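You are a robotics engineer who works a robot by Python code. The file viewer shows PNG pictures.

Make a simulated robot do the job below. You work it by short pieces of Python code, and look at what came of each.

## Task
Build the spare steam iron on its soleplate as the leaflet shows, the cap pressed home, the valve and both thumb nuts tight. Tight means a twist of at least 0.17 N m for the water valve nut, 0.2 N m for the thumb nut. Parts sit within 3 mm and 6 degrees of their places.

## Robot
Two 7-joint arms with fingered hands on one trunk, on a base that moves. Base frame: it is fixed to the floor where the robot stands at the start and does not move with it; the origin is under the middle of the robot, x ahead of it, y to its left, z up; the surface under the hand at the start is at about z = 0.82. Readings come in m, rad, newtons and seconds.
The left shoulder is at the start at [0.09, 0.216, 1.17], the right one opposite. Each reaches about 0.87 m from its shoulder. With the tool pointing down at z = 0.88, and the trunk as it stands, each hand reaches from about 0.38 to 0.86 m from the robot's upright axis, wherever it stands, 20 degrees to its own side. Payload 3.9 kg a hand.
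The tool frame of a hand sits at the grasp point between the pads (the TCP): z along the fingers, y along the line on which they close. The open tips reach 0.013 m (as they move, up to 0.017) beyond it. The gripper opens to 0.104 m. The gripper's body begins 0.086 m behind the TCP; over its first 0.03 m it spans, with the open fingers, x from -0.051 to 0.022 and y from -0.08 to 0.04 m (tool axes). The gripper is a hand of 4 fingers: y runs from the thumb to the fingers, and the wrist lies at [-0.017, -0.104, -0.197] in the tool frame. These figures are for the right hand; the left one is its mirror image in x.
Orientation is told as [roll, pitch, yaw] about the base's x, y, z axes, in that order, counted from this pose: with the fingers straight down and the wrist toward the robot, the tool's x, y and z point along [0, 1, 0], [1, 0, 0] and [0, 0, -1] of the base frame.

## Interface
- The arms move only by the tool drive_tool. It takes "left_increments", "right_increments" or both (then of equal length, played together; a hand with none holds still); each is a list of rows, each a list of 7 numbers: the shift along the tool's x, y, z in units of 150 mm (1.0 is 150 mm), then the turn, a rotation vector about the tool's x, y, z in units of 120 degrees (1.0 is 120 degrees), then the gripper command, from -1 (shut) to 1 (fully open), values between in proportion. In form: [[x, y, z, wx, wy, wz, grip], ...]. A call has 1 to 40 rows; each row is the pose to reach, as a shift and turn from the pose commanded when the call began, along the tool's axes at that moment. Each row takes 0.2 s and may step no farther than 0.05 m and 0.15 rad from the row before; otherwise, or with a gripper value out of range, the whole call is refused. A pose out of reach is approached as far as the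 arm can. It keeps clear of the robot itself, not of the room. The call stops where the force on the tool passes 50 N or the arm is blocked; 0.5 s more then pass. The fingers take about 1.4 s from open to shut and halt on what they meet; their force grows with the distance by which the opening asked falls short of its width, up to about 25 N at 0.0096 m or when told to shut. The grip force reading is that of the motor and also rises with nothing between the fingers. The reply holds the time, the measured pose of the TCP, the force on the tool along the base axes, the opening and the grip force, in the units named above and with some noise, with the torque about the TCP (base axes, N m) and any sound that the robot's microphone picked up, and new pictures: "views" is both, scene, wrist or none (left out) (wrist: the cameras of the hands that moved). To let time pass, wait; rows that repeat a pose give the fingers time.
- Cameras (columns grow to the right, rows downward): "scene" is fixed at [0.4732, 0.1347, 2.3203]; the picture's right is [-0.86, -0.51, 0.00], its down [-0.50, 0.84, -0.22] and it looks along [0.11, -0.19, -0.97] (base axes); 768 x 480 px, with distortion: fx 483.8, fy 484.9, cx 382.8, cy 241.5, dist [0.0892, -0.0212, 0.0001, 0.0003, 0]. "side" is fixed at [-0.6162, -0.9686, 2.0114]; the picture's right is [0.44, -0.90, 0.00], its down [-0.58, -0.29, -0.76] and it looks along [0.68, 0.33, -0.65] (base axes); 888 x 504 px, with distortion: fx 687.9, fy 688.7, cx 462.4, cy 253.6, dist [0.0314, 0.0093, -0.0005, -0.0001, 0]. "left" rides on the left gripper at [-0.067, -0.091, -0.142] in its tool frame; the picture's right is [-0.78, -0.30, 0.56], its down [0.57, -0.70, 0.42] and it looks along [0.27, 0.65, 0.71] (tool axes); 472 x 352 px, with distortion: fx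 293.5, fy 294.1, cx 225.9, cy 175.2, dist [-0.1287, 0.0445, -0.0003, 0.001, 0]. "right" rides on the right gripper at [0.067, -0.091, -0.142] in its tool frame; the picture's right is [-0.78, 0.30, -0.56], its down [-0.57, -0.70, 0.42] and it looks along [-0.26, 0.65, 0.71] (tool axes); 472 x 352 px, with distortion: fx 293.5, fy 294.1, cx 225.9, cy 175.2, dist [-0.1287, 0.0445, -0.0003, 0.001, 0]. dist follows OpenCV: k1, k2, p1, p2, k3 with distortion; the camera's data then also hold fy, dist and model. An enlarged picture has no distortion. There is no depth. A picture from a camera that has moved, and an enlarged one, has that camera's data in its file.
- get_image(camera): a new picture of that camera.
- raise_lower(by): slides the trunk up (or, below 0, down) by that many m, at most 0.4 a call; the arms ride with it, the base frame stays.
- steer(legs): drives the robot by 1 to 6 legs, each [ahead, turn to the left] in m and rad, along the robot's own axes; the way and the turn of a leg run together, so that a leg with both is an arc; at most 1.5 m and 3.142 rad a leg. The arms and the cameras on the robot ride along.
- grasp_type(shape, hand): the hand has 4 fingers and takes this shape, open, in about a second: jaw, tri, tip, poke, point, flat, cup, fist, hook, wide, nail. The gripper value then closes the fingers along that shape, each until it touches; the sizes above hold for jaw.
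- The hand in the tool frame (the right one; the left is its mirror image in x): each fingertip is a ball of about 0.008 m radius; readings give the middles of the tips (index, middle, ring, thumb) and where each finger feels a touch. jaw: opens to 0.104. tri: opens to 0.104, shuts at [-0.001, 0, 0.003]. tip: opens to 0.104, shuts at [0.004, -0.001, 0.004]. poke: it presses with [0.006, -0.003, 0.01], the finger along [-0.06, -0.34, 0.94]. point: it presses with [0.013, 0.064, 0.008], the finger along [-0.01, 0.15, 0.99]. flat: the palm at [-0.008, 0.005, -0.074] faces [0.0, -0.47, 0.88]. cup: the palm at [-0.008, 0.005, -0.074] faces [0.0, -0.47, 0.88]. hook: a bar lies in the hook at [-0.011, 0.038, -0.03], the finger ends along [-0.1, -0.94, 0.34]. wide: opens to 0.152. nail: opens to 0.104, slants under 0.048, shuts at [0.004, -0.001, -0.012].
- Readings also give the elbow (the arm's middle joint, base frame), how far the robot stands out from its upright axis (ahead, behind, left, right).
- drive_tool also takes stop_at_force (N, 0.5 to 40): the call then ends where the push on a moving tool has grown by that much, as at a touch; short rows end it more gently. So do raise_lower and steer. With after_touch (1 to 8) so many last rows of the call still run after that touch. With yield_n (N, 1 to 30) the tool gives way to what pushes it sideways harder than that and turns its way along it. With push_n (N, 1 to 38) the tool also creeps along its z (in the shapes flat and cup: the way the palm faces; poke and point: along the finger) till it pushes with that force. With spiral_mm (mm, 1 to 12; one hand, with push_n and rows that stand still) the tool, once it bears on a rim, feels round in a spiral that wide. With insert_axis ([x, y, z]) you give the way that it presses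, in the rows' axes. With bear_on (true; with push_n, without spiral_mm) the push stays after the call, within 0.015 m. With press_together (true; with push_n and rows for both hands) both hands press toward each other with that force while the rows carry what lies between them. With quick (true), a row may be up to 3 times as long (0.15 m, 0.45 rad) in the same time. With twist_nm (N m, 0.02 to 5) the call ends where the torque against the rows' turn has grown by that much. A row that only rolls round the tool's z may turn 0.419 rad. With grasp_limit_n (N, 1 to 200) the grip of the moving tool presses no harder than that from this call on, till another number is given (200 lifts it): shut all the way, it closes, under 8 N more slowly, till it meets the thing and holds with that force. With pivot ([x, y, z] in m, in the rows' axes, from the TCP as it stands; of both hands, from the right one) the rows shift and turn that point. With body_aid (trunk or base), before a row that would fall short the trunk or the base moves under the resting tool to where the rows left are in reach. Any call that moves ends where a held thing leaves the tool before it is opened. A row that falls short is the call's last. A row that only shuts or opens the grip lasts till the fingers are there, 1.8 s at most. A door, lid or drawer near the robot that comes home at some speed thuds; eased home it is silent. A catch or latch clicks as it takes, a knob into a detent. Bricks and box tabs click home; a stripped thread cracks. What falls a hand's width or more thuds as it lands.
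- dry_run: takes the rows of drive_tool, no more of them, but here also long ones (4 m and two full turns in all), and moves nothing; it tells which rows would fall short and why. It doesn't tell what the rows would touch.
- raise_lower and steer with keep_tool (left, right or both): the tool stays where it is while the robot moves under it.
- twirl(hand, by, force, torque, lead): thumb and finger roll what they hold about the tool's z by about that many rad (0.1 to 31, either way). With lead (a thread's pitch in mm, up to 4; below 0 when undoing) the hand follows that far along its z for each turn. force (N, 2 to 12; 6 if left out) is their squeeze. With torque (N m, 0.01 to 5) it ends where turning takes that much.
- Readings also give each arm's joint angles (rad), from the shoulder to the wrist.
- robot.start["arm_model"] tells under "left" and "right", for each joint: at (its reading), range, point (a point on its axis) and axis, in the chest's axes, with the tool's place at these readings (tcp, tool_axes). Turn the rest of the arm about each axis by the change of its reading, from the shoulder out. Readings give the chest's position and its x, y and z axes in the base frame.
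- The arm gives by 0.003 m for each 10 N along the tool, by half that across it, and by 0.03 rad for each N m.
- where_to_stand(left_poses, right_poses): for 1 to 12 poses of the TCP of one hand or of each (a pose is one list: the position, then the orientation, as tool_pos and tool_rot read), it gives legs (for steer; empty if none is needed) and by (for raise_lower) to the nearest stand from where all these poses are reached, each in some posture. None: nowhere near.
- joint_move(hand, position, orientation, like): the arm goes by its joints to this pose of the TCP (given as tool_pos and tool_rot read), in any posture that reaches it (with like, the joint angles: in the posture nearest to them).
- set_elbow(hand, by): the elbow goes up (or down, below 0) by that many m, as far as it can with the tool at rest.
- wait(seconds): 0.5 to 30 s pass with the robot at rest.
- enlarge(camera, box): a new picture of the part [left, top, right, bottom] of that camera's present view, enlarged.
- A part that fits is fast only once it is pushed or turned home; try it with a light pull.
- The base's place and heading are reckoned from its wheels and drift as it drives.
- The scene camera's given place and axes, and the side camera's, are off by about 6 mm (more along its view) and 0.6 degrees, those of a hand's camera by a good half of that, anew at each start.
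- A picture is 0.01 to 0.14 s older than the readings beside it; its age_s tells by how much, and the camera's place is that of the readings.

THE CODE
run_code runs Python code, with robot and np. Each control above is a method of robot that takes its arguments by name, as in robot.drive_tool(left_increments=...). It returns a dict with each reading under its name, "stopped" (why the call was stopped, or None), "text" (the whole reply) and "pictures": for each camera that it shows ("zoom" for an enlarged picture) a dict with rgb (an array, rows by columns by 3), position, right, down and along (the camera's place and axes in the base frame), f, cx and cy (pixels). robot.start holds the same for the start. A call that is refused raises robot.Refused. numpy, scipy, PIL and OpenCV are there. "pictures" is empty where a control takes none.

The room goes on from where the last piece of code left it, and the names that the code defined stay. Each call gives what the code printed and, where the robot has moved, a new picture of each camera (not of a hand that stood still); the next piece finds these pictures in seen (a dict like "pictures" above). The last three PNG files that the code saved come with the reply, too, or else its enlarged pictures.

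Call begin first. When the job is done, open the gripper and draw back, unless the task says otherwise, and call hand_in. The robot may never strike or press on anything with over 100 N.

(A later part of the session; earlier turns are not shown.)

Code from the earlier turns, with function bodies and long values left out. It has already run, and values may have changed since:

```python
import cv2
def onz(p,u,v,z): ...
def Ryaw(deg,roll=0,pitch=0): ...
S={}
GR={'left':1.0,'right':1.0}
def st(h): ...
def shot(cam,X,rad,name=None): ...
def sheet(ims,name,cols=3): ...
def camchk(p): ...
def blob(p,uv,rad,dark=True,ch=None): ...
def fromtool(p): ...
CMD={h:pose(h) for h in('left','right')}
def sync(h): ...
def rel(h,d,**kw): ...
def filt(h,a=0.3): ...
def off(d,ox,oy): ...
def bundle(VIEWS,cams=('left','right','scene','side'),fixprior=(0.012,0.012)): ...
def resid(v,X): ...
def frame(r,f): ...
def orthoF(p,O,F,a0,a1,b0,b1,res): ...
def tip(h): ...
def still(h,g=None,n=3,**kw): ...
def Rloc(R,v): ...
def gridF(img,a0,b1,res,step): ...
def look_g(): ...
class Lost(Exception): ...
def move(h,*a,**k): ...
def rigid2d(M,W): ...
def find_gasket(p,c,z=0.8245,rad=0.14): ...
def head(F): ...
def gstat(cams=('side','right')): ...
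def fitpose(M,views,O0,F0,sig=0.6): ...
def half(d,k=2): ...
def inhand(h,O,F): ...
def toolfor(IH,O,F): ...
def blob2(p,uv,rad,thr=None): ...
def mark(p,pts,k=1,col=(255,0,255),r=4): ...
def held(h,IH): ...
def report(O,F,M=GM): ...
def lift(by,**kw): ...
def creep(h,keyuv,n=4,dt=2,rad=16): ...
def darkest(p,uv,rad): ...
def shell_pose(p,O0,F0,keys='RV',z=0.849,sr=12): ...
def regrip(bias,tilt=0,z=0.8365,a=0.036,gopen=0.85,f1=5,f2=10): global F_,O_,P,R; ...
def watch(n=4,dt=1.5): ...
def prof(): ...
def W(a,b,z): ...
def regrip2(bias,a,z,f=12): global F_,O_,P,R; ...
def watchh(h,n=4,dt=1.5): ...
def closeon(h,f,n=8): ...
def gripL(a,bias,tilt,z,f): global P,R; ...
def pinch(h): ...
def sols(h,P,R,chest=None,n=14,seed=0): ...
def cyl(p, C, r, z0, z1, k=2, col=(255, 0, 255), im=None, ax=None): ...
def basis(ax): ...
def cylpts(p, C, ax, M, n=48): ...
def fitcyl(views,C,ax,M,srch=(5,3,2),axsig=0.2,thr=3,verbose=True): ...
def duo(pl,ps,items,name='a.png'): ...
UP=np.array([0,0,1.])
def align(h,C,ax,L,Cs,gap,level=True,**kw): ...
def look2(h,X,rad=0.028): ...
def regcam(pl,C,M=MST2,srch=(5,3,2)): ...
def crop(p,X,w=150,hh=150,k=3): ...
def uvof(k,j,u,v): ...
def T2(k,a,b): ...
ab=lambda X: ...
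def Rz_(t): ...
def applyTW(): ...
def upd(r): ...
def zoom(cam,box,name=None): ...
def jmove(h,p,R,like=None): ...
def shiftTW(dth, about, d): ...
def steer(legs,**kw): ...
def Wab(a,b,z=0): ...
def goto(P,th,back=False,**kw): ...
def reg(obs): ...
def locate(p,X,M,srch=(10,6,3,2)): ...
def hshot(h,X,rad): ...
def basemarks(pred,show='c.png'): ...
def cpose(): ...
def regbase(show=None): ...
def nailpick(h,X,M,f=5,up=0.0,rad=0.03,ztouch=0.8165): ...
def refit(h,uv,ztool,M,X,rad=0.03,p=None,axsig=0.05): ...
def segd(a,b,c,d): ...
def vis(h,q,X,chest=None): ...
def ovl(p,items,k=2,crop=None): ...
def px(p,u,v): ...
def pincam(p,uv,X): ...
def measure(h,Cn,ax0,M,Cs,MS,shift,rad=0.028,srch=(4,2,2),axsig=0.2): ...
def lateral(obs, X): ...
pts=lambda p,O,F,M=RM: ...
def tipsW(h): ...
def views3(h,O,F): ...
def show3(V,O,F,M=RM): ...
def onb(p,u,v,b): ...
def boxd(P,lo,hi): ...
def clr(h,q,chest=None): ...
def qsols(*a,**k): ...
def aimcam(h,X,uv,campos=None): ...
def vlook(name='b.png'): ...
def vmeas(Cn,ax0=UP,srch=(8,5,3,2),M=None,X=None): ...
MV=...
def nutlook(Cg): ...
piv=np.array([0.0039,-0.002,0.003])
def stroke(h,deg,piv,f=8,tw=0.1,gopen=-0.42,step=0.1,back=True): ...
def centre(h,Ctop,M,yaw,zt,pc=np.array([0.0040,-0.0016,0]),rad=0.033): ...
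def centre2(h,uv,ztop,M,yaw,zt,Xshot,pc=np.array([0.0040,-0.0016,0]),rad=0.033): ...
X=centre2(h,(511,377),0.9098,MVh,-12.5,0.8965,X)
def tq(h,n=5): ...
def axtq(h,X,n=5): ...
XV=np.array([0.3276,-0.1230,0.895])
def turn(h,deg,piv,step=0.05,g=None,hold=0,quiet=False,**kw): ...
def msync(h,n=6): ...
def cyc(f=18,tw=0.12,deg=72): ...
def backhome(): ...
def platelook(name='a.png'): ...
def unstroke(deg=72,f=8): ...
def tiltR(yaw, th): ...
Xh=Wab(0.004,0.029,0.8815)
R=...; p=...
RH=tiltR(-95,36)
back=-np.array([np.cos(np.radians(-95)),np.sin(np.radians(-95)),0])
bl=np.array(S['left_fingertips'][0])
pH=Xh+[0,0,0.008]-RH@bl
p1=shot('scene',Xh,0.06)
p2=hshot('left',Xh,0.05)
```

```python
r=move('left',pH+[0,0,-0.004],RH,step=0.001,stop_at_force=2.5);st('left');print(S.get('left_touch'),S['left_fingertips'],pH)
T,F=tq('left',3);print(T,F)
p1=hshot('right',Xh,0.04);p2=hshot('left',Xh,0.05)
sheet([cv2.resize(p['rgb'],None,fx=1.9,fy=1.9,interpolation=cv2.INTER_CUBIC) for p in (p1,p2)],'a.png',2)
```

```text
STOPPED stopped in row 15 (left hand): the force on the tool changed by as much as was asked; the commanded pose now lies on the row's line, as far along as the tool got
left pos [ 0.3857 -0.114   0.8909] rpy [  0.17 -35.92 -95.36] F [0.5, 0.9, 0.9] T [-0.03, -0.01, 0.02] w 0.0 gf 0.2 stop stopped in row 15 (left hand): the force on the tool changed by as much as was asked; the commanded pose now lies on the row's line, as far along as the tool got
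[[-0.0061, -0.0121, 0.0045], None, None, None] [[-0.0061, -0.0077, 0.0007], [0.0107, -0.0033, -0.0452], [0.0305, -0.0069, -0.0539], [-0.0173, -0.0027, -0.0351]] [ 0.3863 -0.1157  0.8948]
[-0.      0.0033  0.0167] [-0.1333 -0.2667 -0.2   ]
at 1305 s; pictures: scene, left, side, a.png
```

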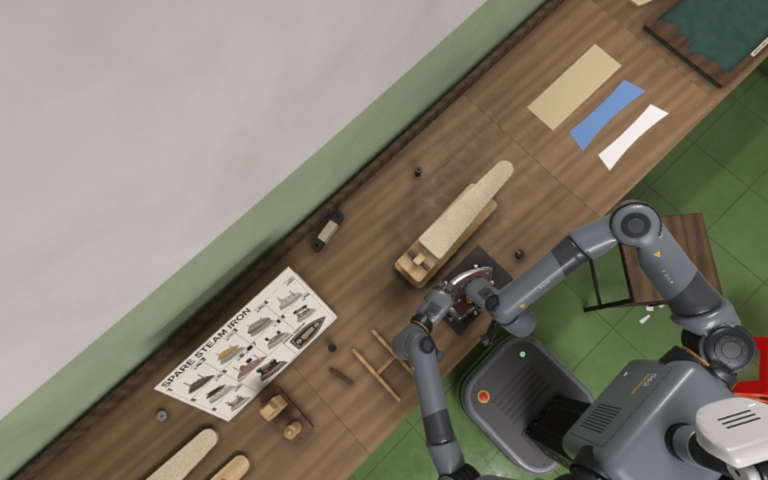

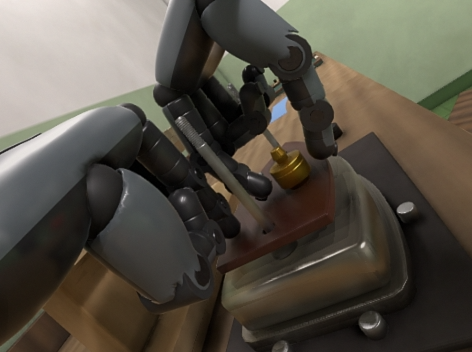

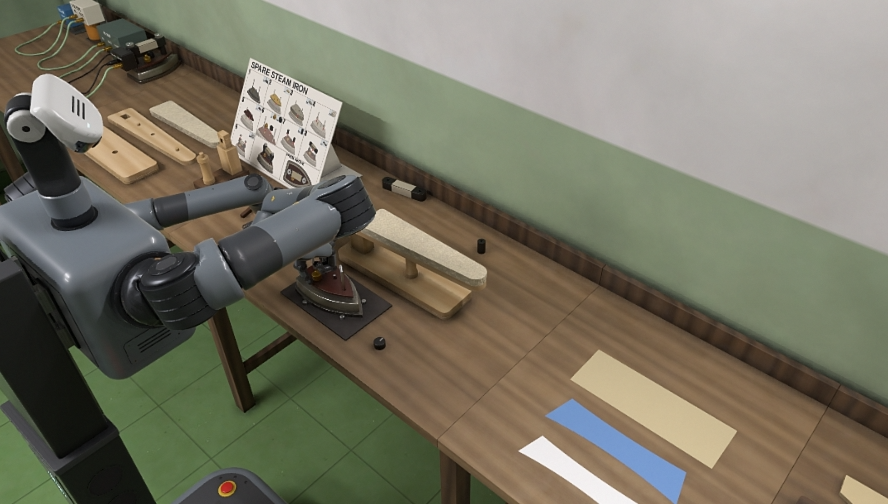

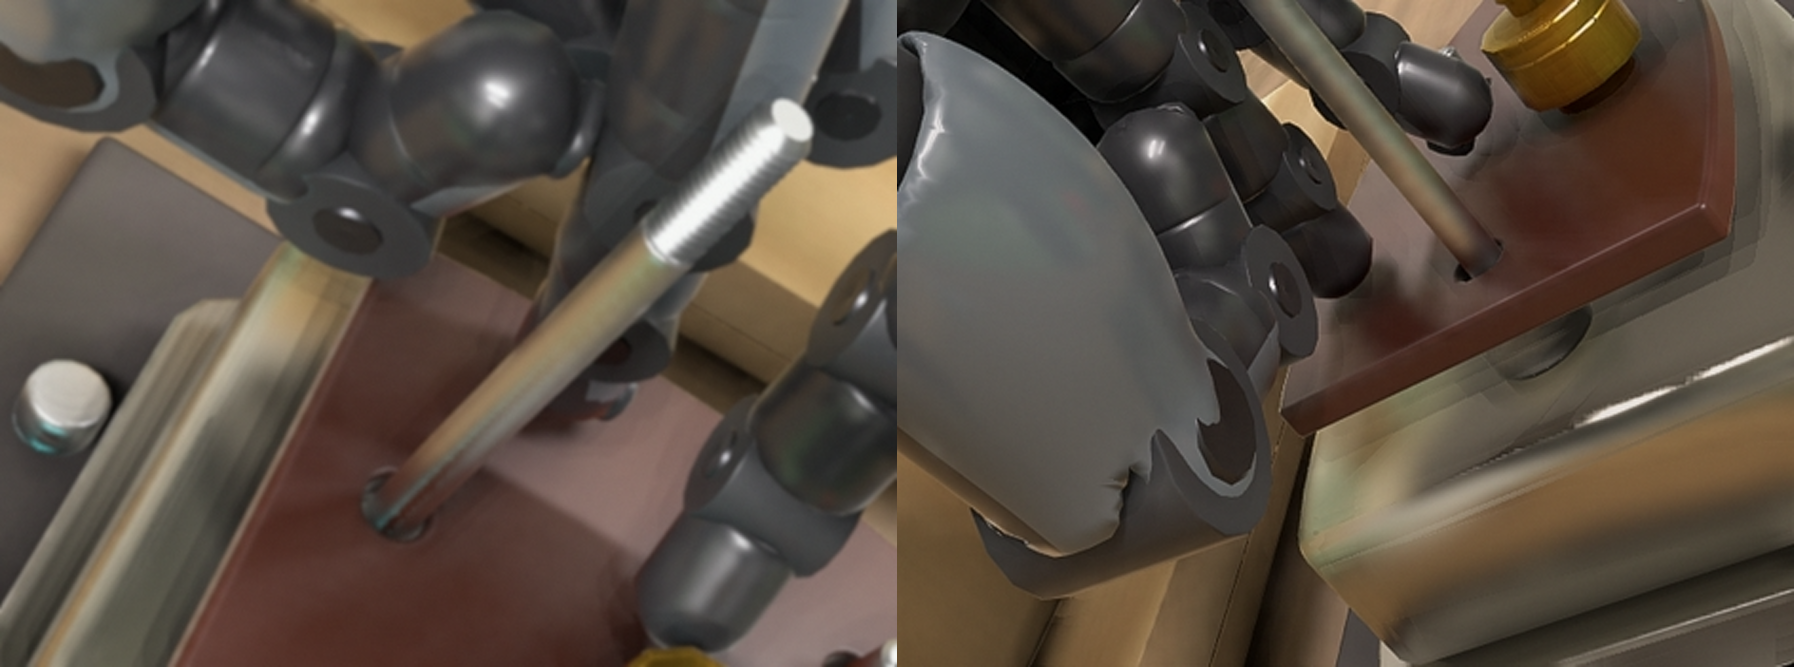

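```python
r=still('left',n=8,push_n=8,bear_on=True);st('left');print(S.get('left_touch'),S['left_fingertips']);print(r['text'][:300])
p1=hshot('right',Xh,0.04);p2=hshot('left',Xh,0.05)
sheet([cv2.resize(p['rgb'],None,fx=1.9,fy=1.9,interpolation=cv2.INTER_CUBIC) for p in (p1,p2)],'a.png',2)
```

```text
left pos [ 0.3841 -0.1185  0.8887] rpy [  0.34 -36.27 -95.3 ] F [0.7, -1.5, 8.3] T [-0.04, 0.08, 0.03] w 0.0 gf 0.1 stop None
[[-0.0096, -0.0002, 0.0105], None, None, None] [[-0.0071, -0.0002, 0.0034], [0.0107, -0.0033, -0.0452], [0.0305, -0.0069, -0.0539], [-0.0069, -0.0024, -0.0401]]
time: 1307.1
left_tool_pos: [0.3855, -0.1274, 0.8887]
left_tool_rot: [0.006, -0.633, -1.673]
left_ft_force: [0.7, -1.5, 8.3]
left_mean force: [0.03, 0.85, 5.94]
left_still pressing with: 8
left_torque: [-0.04, 0.08, 0.03]
left_grip_width: 0.0
left_finger_force: 0.1
left_shape: poke
left_fingertips:
at 1307 s; pictures: scene, left, side, a.png
```

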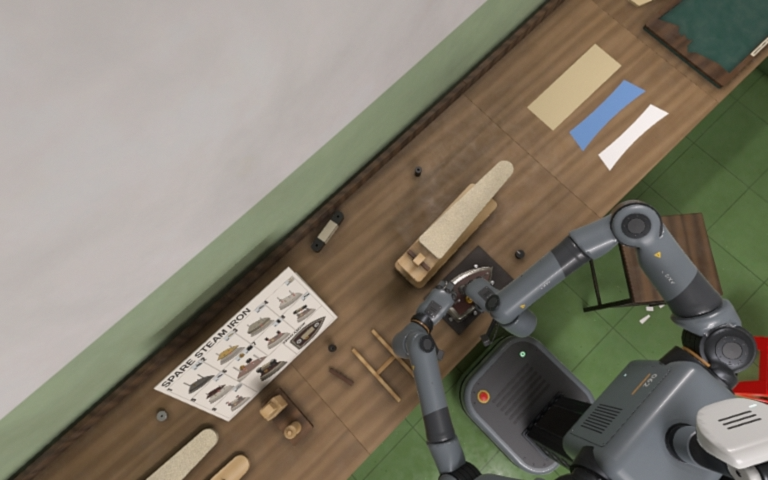

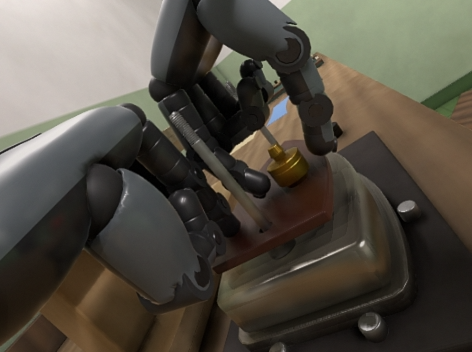

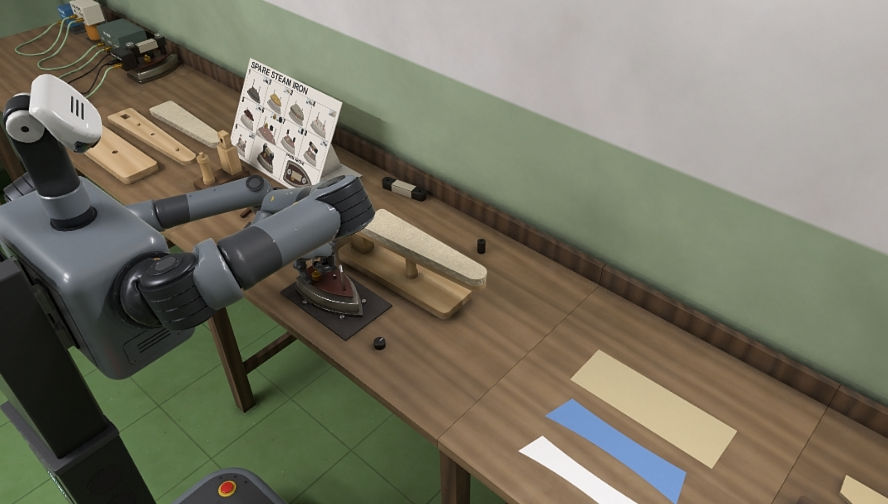

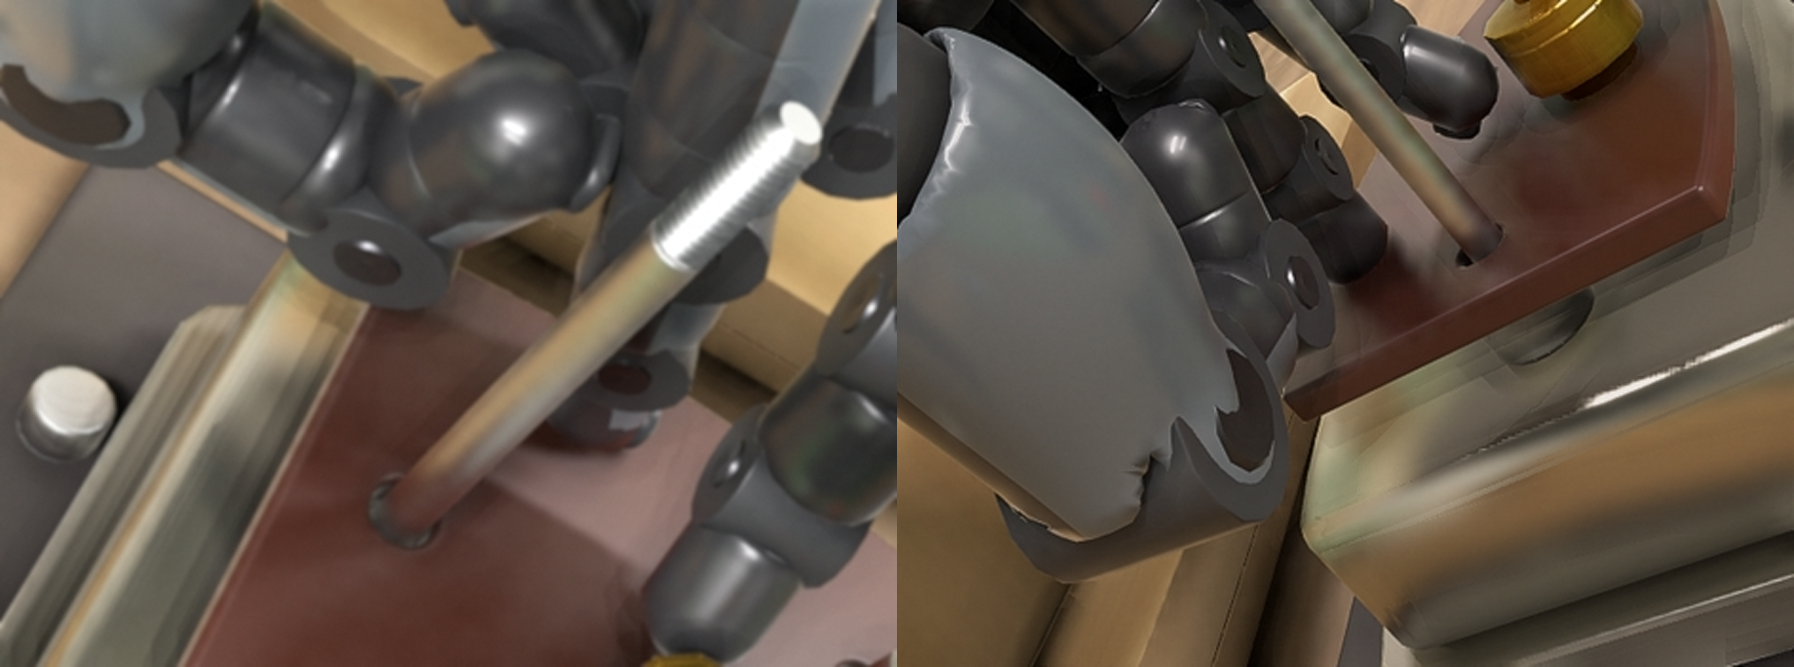

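```python
h='right'
t0=axtq(h,XV,4)
closeon(h,18,n=5)
axtq(h,XV,3)
for i in range(4):
    r=turn(h,10,piv,step=0.03,twist_nm=0.15,quiet=True)
    t=axtq(h,XV,4);print('   left',S['left_ft_force'],S['left_tool_pos'],r.get('left_still pressing with'))
    if r['stopped'] or t>0.17:break
p1=hshot('left',Wab(0.01,0,0.885),0.045);p2=shot('side',np.array([0.335,-0.13,0.885]),0.04)
sheet([cv2.resize(p1['rgb'],None,fx=1.9,fy=1.9,interpolation=cv2.INTER_CUBIC)[:660,:890],cv2.resize(p2['rgb'],None,fx=1.31,fy=1.31,interpolation=cv2.INTER_CUBIC)[:660,140:1030]],'a.png',2)
```

```text
yaw -22.7 T [ 0.01   0.01  -0.005] F [ 0.3 -0.3  0.3] about axis -0.001 w 0.0307 gf 0.1 touch None
right pos [ 0.3324 -0.1322  0.9086] rpy [  0.57  -0.97 -22.94] F [10.4, -2.0, 20.8] T [0.05, -0.04, -0.06] w 0.0 gf 18.0 stop None
 tips [[0.0072, 0.0029, 0.0048], [-0.0104, -0.0027, -0.0566], [-0.0302, -0.0053, -0.0636], [-0.0103, -0.007, 0.0008]] touch None
  yaw -23.2 T [ 0.053 -0.127 -0.077] F [12.4 -4.9 15.9] about axis 0.028 w 0.0 gf 18.4 touch [[0.0044, -0.0027, 0.0076], None, None, None]
  yaw -33.0 T [ 0.27  0.1  -0.07] F [16.3 -5.3  9.3] about axis 0.051 w 0.0 gf 17.4 touch [[0.0053, -0.0038, 0.0058], None, None, None]
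   left [0.1, 3.4, 7.1] [np.float64(0.38787), np.float64(-0.11769), np.float64(0.8883)] 8
  yaw -42.8 T [ 0.122 -0.038 -0.05 ] F [15.1 -2.3  9.9] about axis 0.093 w 0.0 gf 18.1 touch [[0.005, -0.0045, 0.0036], None, None, None]
   left [-0.5, -1.7, 8.6] [np.float64(0.38589), np.float64(-0.12001), np.float64(0.888)] 8
  yaw -52.9 T [ 0.115 -0.068 -0.057] F [15.9 -3.4  9.2] about axis 0.088 w 0.0 gf 17.7 touch [[0.0054, -0.004, 0.0041], None, None, None]
   left [-0.3, -2.3, 8.7] [np.float64(0.38618), np.float64(-0.1195), np.float64(0.8888)] 8
  yaw -62.9 T [ 0.105  0.002 -0.022] F [11.6 -4.6 14.9] about axis 0.075 w 0.0 gf 17.7 touch [[0.0023, -0.0067, 0.0036], None, None, None]
   left [1.2, 1.4, 7.9] [np.float64(0.38637), np.float64(-0.1182), np.float64(0.8883)] 8
at 1330 s; pictures: scene, right, side, a.png
```

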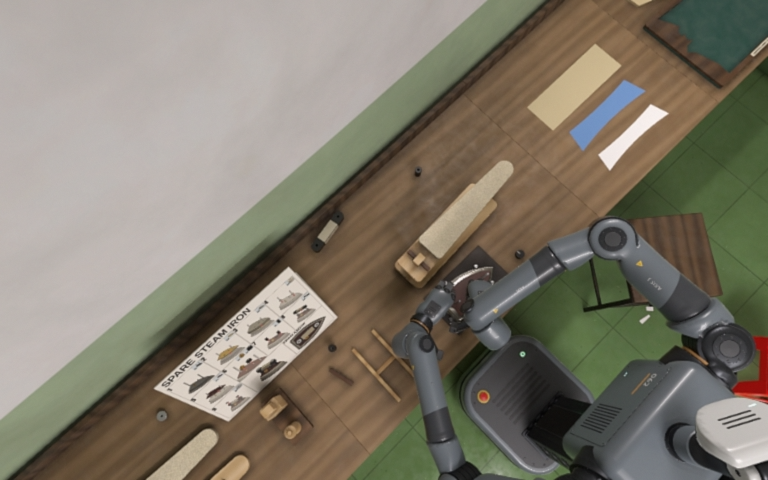

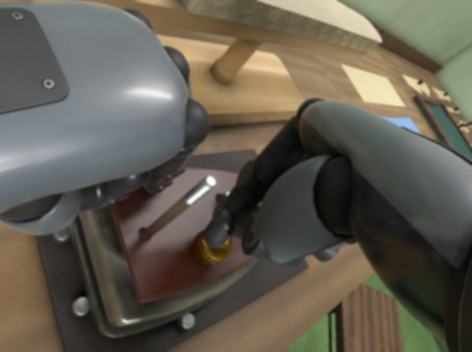

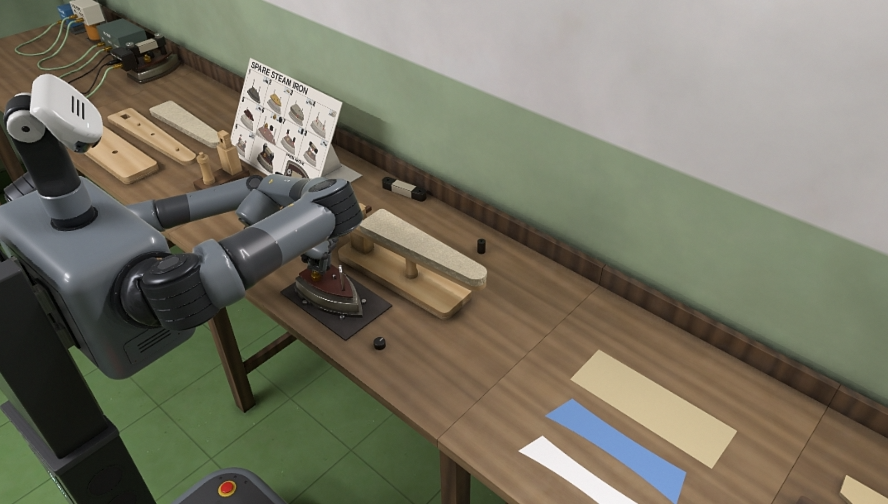

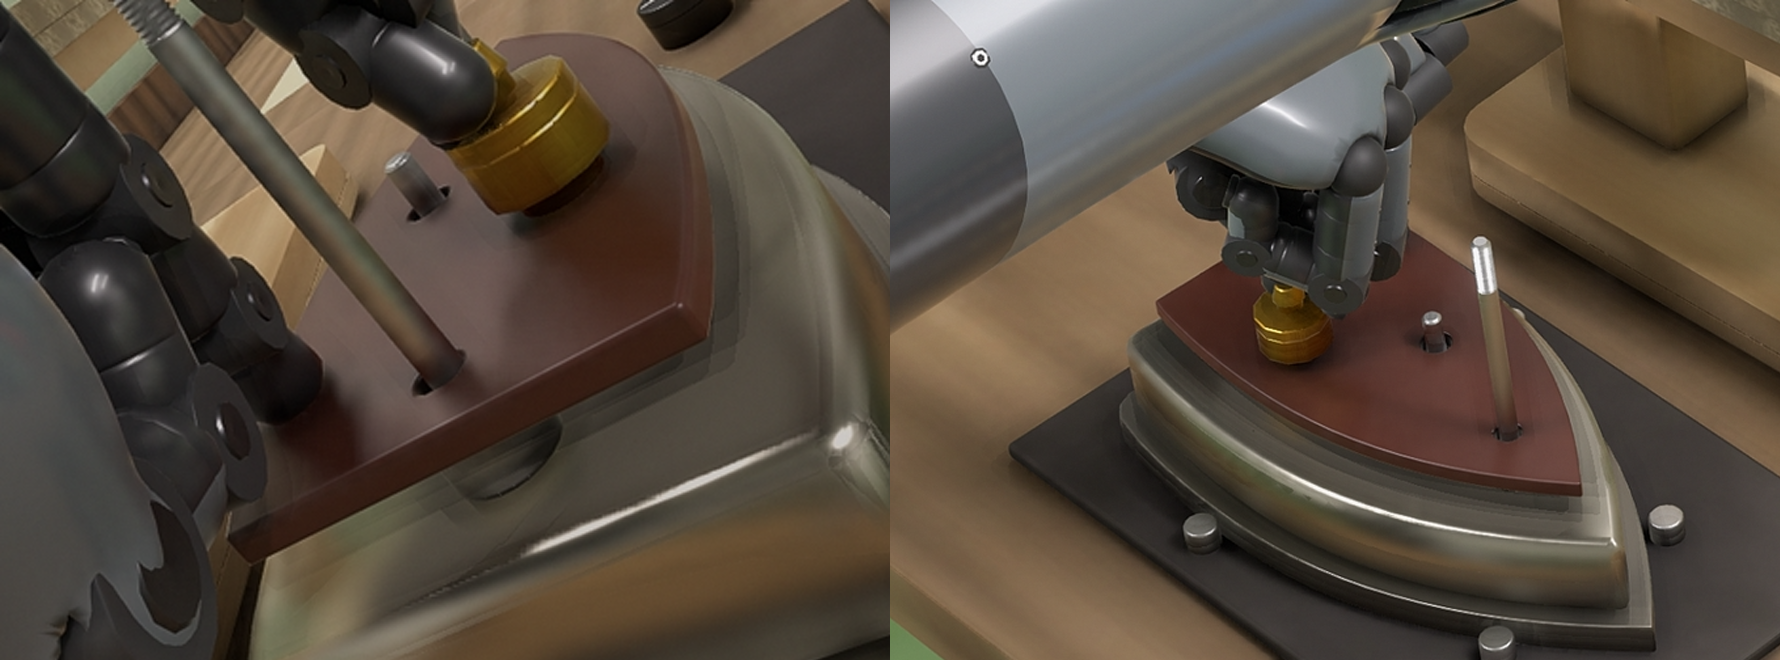

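```python
print(CMD[h][0],S['right_tool_pos'])
r=upd(robot.drive_tool(right_increments=[[0,0,-0.005*(i+1)/0.15,0,0,0,-1] for i in range(9)]));msync(h,3);st(h);st('left')
still(h,g=-0.3,n=4);tip(h)
p1=hshot('left',Wab(0.01,0,0.885),0.045);p2=shot('side',np.array([0.335,-0.13,0.885]),0.04)
sheet([cv2.resize(p1['rgb'],None,fx=1.9,fy=1.9,interpolation=cv2.INTER_CUBIC)[:660,:890],cv2.resize(p2['rgb'],None,fx=1.31,fy=1.31,interpolation=cv2.INTER_CUBIC)[:660,140:1030]],'a.png',2)
```

```text
[ 0.3226 -0.1309  0.8975] [np.float64(0.3291), np.float64(-0.13205), np.float64(0.9054)]
msync [ 0.3231 -0.1318  0.9414] [  0.34   0.17 -62.7 ]
right pos [ 0.3231 -0.1318  0.9414] rpy [  0.34   0.17 -62.7 ] F [-0.8, 0.5, -0.8] T [-0.02, 0.0, 0.0] w 0.0 gf 18.3 stop None
left pos [ 0.385  -0.1189  0.888 ] rpy [  0.34 -36.21 -95.36] F [-0.4, 1.1, 7.2] T [-0.02, 0.07, 0.02] w 0.0 gf 0.0 stop None
 tips [[0.0093, 0.0248, 0.0047], [-0.0108, -0.0026, -0.0462], [-0.0304, -0.0068, -0.0535], [-0.0004, -0.0277, 0.0033]] touch None
at 1337 s; pictures: scene, right, side, a.png
```

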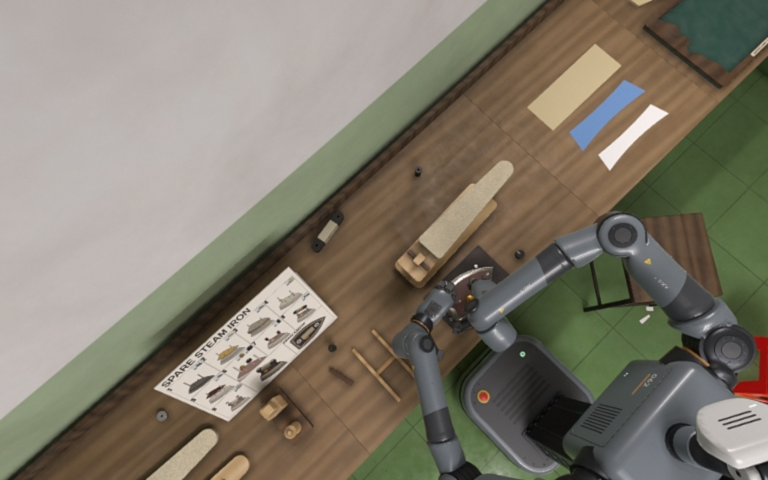

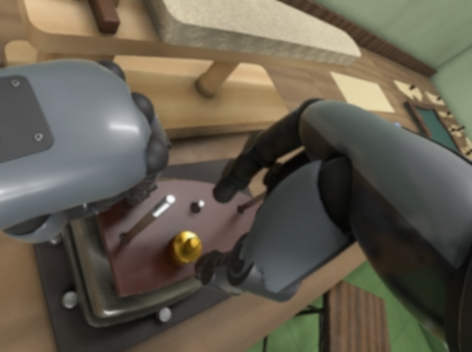

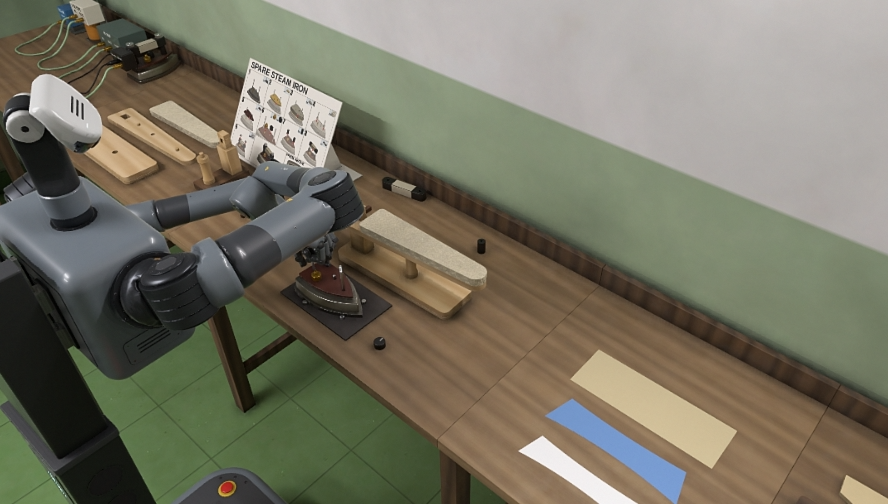

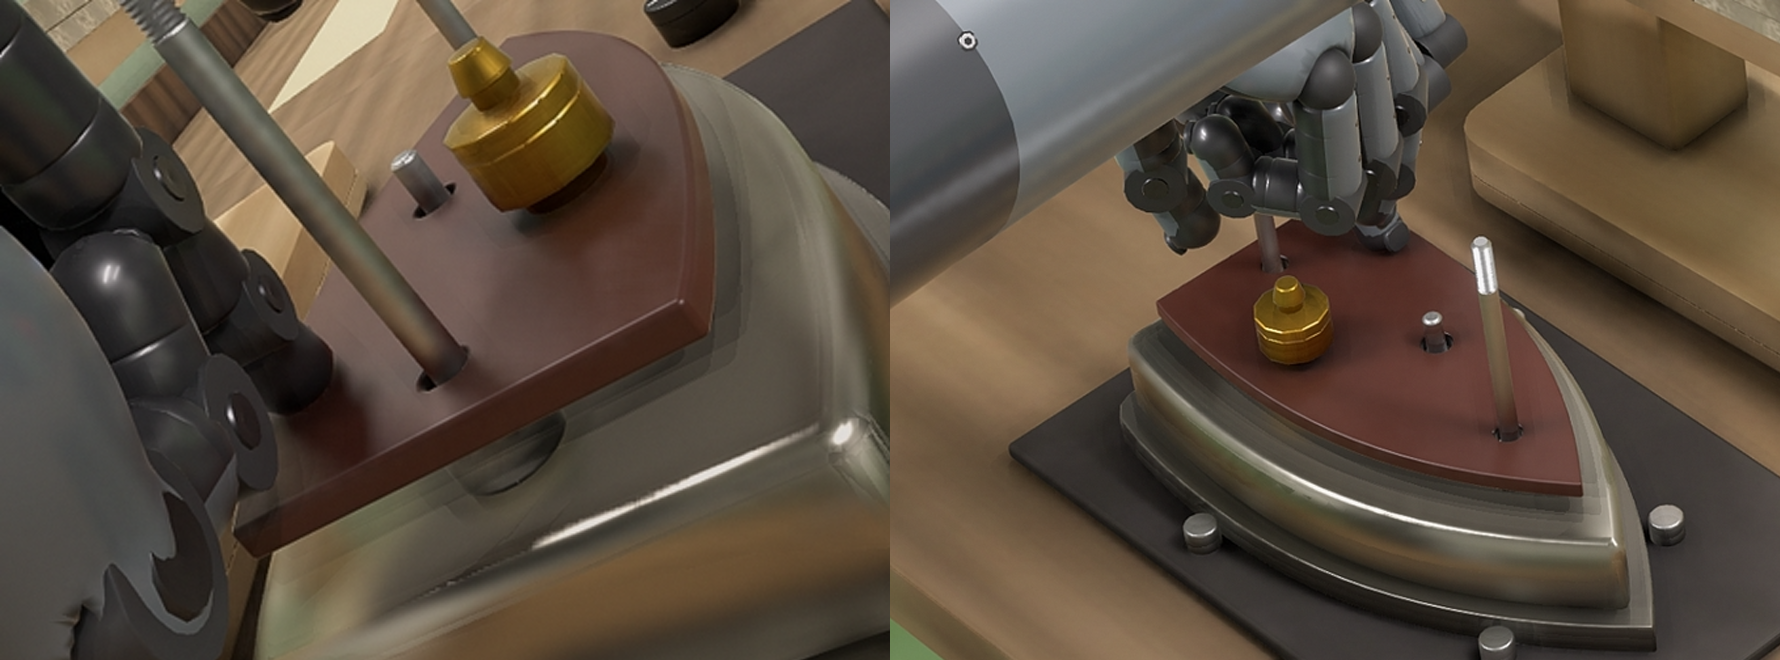

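```python
rel(h,[-0.005,-0.005,0.06],step=0.02,stop_at_force=4)
r=upd(robot.grasp_type(shape='tri',hand=h));GR[h]=1
still(h,g=-0.35,n=6);tip(h);st(h);st('left');print(r.get('left_still pressing with'))
ps=shot('side',XV,0.025);pr=hshot('right',XV,0.025)
C0=np.array([0.3274,-0.1235,0.9085])
duo(pr,ps,[(C0,UP,MV)])
```

```text
tips [[0.0084, 0.0243, 0.0036], [-0.0114, 0.0253, 0.0041], [-0.0304, -0.0068, -0.0535], [-0.0005, -0.0256, 0.0031]] touch None
right pos [ 0.3168 -0.1347  1.0005] rpy [  0.34   0.17 -62.7 ] F [0.3, 0.1, -0.5] T [-0.01, 0.0, 0.03] w 0.0334 gf 0.0 stop None
left pos [ 0.385 -0.119  0.888] rpy [  0.34 -36.21 -95.36] F [-0.4, 1.0, 7.2] T [-0.06, 0.1, -0.01] w 0.0 gf 0.0 stop None
8
at 1343 s; pictures: scene, right, side, a.png
```

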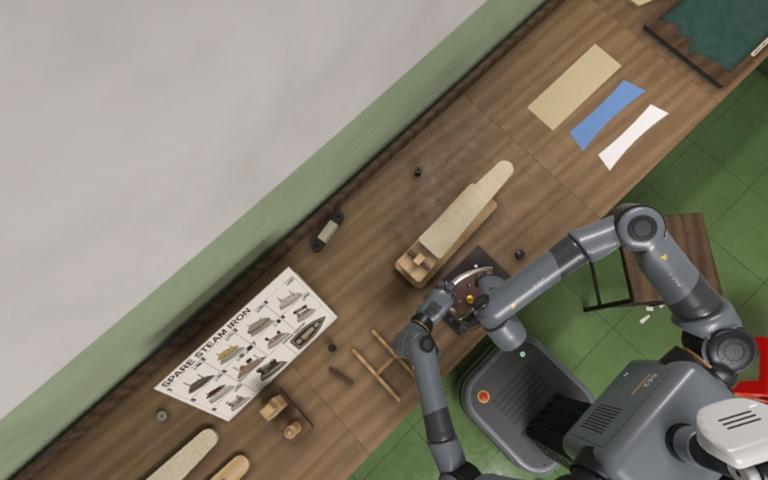

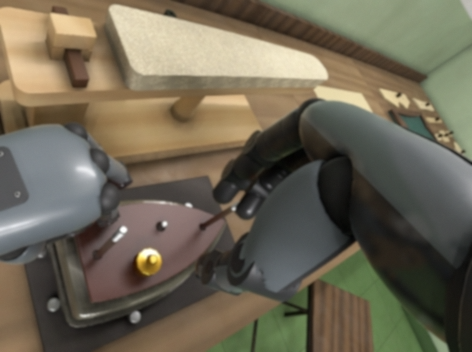

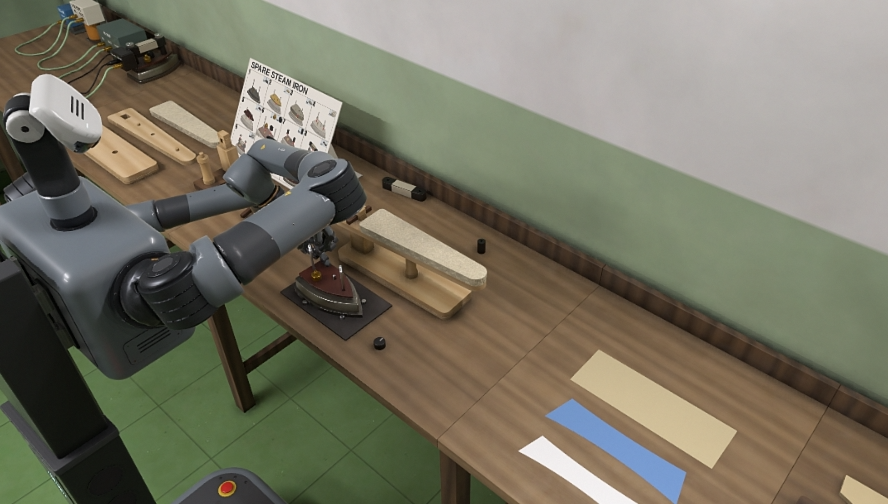

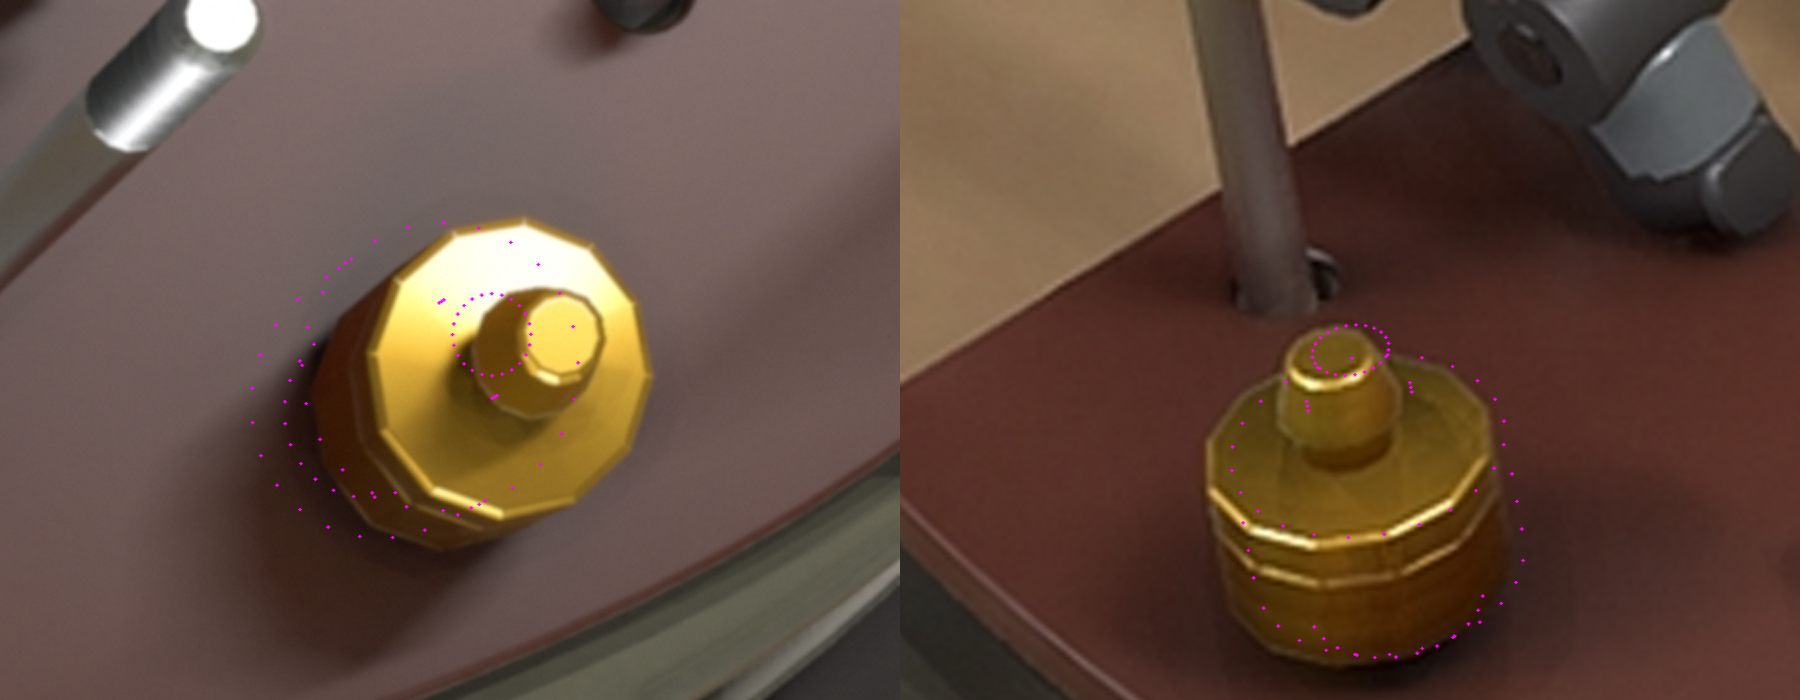

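```python
X=onz(pr,px(pr,563,335),0.9085);print(X)
Cr=locate(pr,X,MV,srch=(4,3,2));Cw=locate(ps,onz(ps,px(ps,1330-900,355),0.9085),MV,srch=(4,3,2));print(Cr,Cw)
pv3=np.array([-0.001,-0.001,0.003])
R=Ryaw(-32)
p=Cr*[1,1,0]+[0,0,0.94]-R@(pv3*[1,1,0])
move(h,p*[1,1,0]+[0,0,1.0],R,step=0.02,stop_at_force=4);move(h,p,R,step=0.01,stop_at_force=4);st(h);st('left')
pr=hshot('right',Cr-[0,0,0.01],0.025);Cr2=locate(pr,Cr,MV,srch=(6,4,2));print(Cr2)
ps=shot('side',XV,0.025)
sheet([ovl(pr,[(Cr2,UP,MV)],2,(900,700)),ovl(ps,[(Cw,UP,MV)],3,(900,700))],'a.png',2)
```

```text
Traceback (most recent call last):
  File "code193", line 1, in <module>
    X=onz(pr,px(pr,563,335),0.9085);print(X)
TypeError: onz() missing 1 required positional argument: 'z'
at 1343 s; pictures: none, as the robot has not moved
```

```python
X=onz(pr,*px(pr,563,335),0.9085);print(X)
Cr=locate(pr,X,MV,srch=(4,3,2));Cw=locate(ps,onz(ps,*px(ps,1330-900,355),0.9085),MV,srch=(4,3,2));print(Cr,Cw)
pv3=np.array([-0.001,-0.001,0.003])
R=Ryaw(-32)
p=Cr*[1,1,0]+[0,0,0.94]-R@(pv3*[1,1,0])
move(h,p*[1,1,0]+[0,0,1.0],R,step=0.02,stop_at_force=4);move(h,p,R,step=0.01,stop_at_force=4);st(h);st('left')
pr=hshot('right',Cr-[0,0,0.01],0.025);Cr2=locate(pr,Cr,MV,srch=(6,4,2));print(Cr2)
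ps=shot('side',XV,0.025)
sheet([ovl(pr,[(Cr2,UP,MV)],2,(900,700)),ovl(ps,[(Cw,UP,MV)],3,(900,700))],'a.png',2)
```

```text
[ 0.3242 -0.1281  0.9085]
[ 0.3244 -0.1283  0.9085] [ 0.3265 -0.1221  0.9085]
right pos [ 0.3242 -0.1272  0.94  ] rpy [ -0.4   -0.17 -32.05] F [0.4, 0.9, -0.6] T [-0.04, 0.0, 0.0] w 0.0334 gf 0.1 stop None
left pos [ 0.385 -0.119  0.888] rpy [  0.4  -36.27 -95.42] F [0.3, 0.5, 7.8] T [-0.04, 0.04, -0.02] w 0.0 gf 0.1 stop None
[ 0.3248 -0.1272  0.9085]
at 1347 s; pictures: scene, right, side, a.png
```

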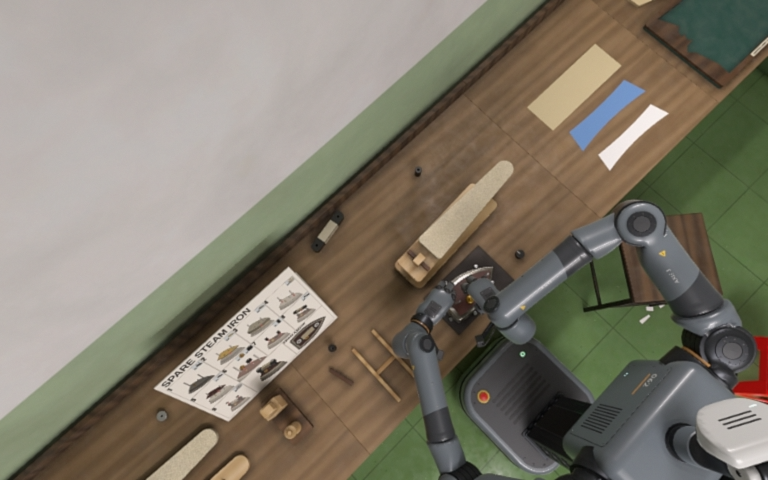

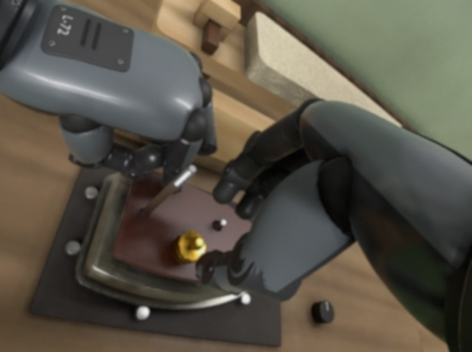

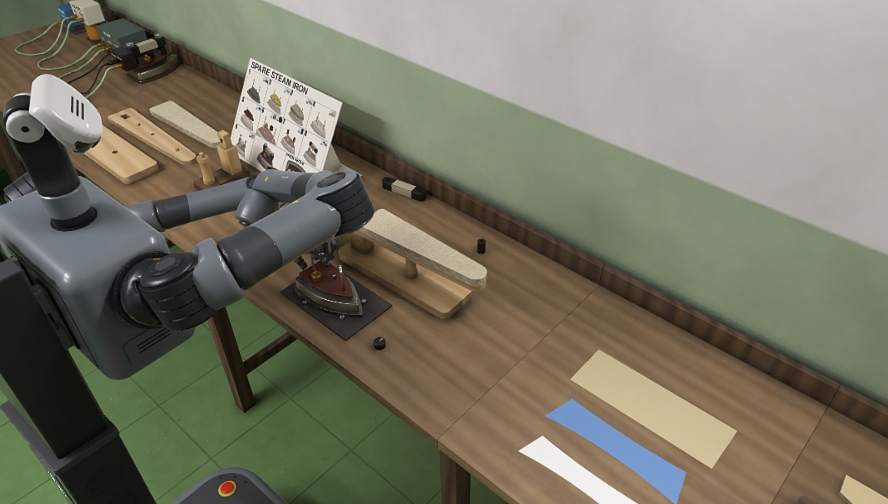

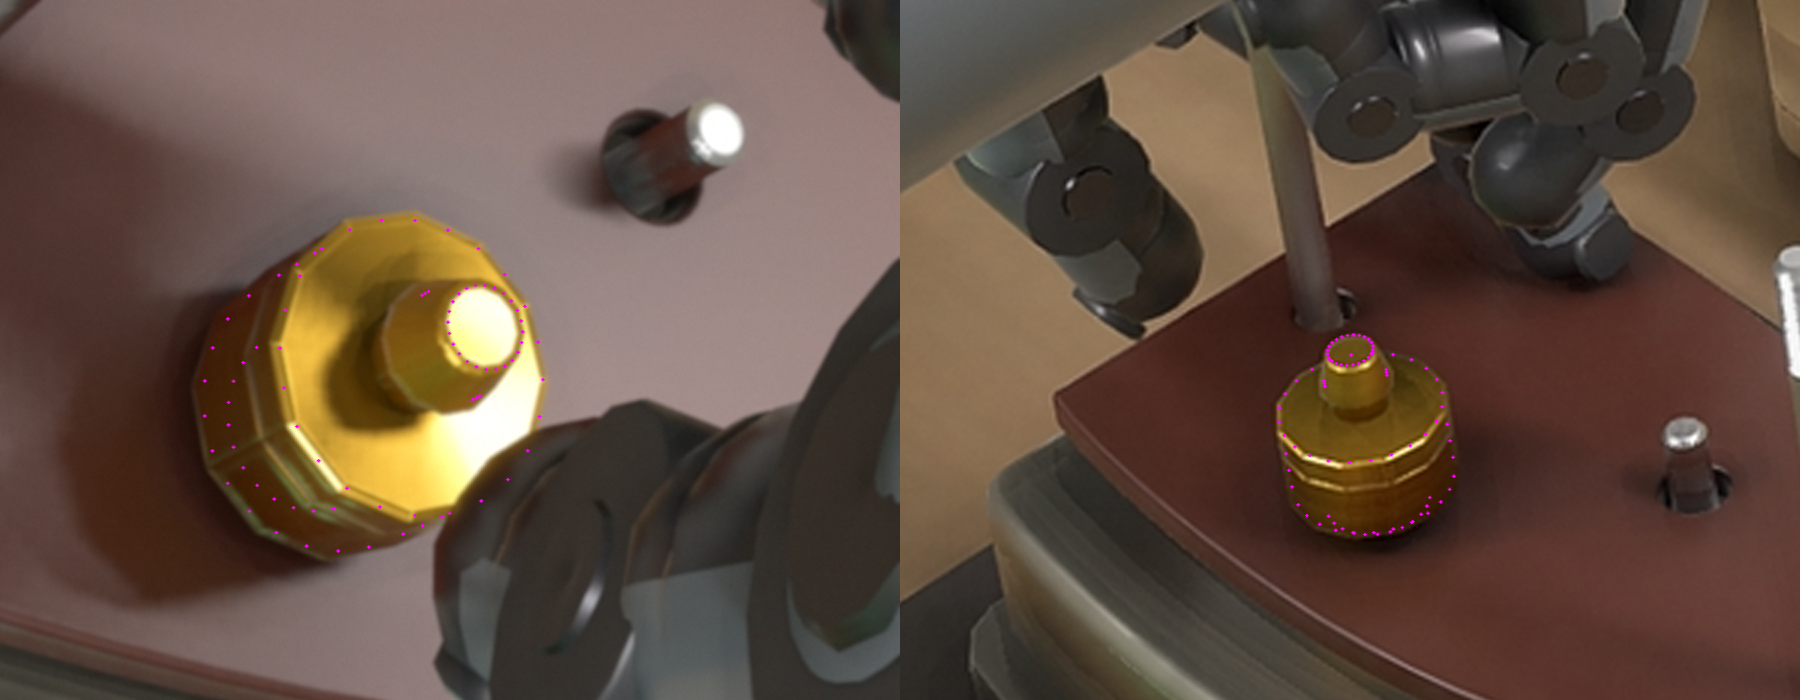

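```python
AX=Cr2*[1,1,0]
p=AX+[0,0,0.8958]-R@(pv3*[1,1,0])
move(h,p+[0,0,0.025],R,g=-0.43,step=0.008,hold=2)
r=move(h,p,R,step=0.003,stop_at_force=3);st(h);tip(h)
assert not r['stopped']
XV=AX+[0,0,0.893]
t0=axtq(h,XV,4)
closeon(h,6,n=4)
pr=hshot('right',XV,0.03);pl=hshot('left',XV+[0.002,0.005,0],0.03)
sheet([cv2.resize(p['rgb'],None,fx=1.9,fy=1.9,interpolation=cv2.INTER_CUBIC) for p in (pr,pl)],'a.png',2)
```

```text
right pos [ 0.3236 -0.126   0.8954] rpy [ -0.4   -0.06 -31.93] F [-0.5, -0.2, 0.8] T [0.01, 0.0, 0.04] w 0.0308 gf 0.0 stop None
 tips [[0.0086, 0.0235, 0.0035], [-0.0106, 0.0227, 0.0044], [-0.0304, -0.0068, -0.0535], [0.0002, -0.0241, 0.0031]] touch None
  yaw -31.9 T [-0.022 -0.005  0.008] F [0.6 0.  0.4] about axis 0.007 w 0.0308 gf 0.0 touch None
right pos [ 0.3236 -0.1259  0.8956] rpy [ -0.4   -0.11 -31.93] F [0.9, -0.1, 0.6] T [0.01, -0.01, 0.01] w 0.0139 gf 5.1 stop None
 tips [[0.0086, 0.0148, 0.0047], [-0.011, 0.0146, 0.0036], [-0.0296, -0.0053, -0.0628], [-0.0006, -0.0182, 0.0026]] touch [[0.0059, 0.0096, 0.0047], [-0.0079, 0.0082, 0.002], None, [0.0012, -0.0113, 0.0023]]
at 1355 s; pictures: scene, right, side, a.png
```

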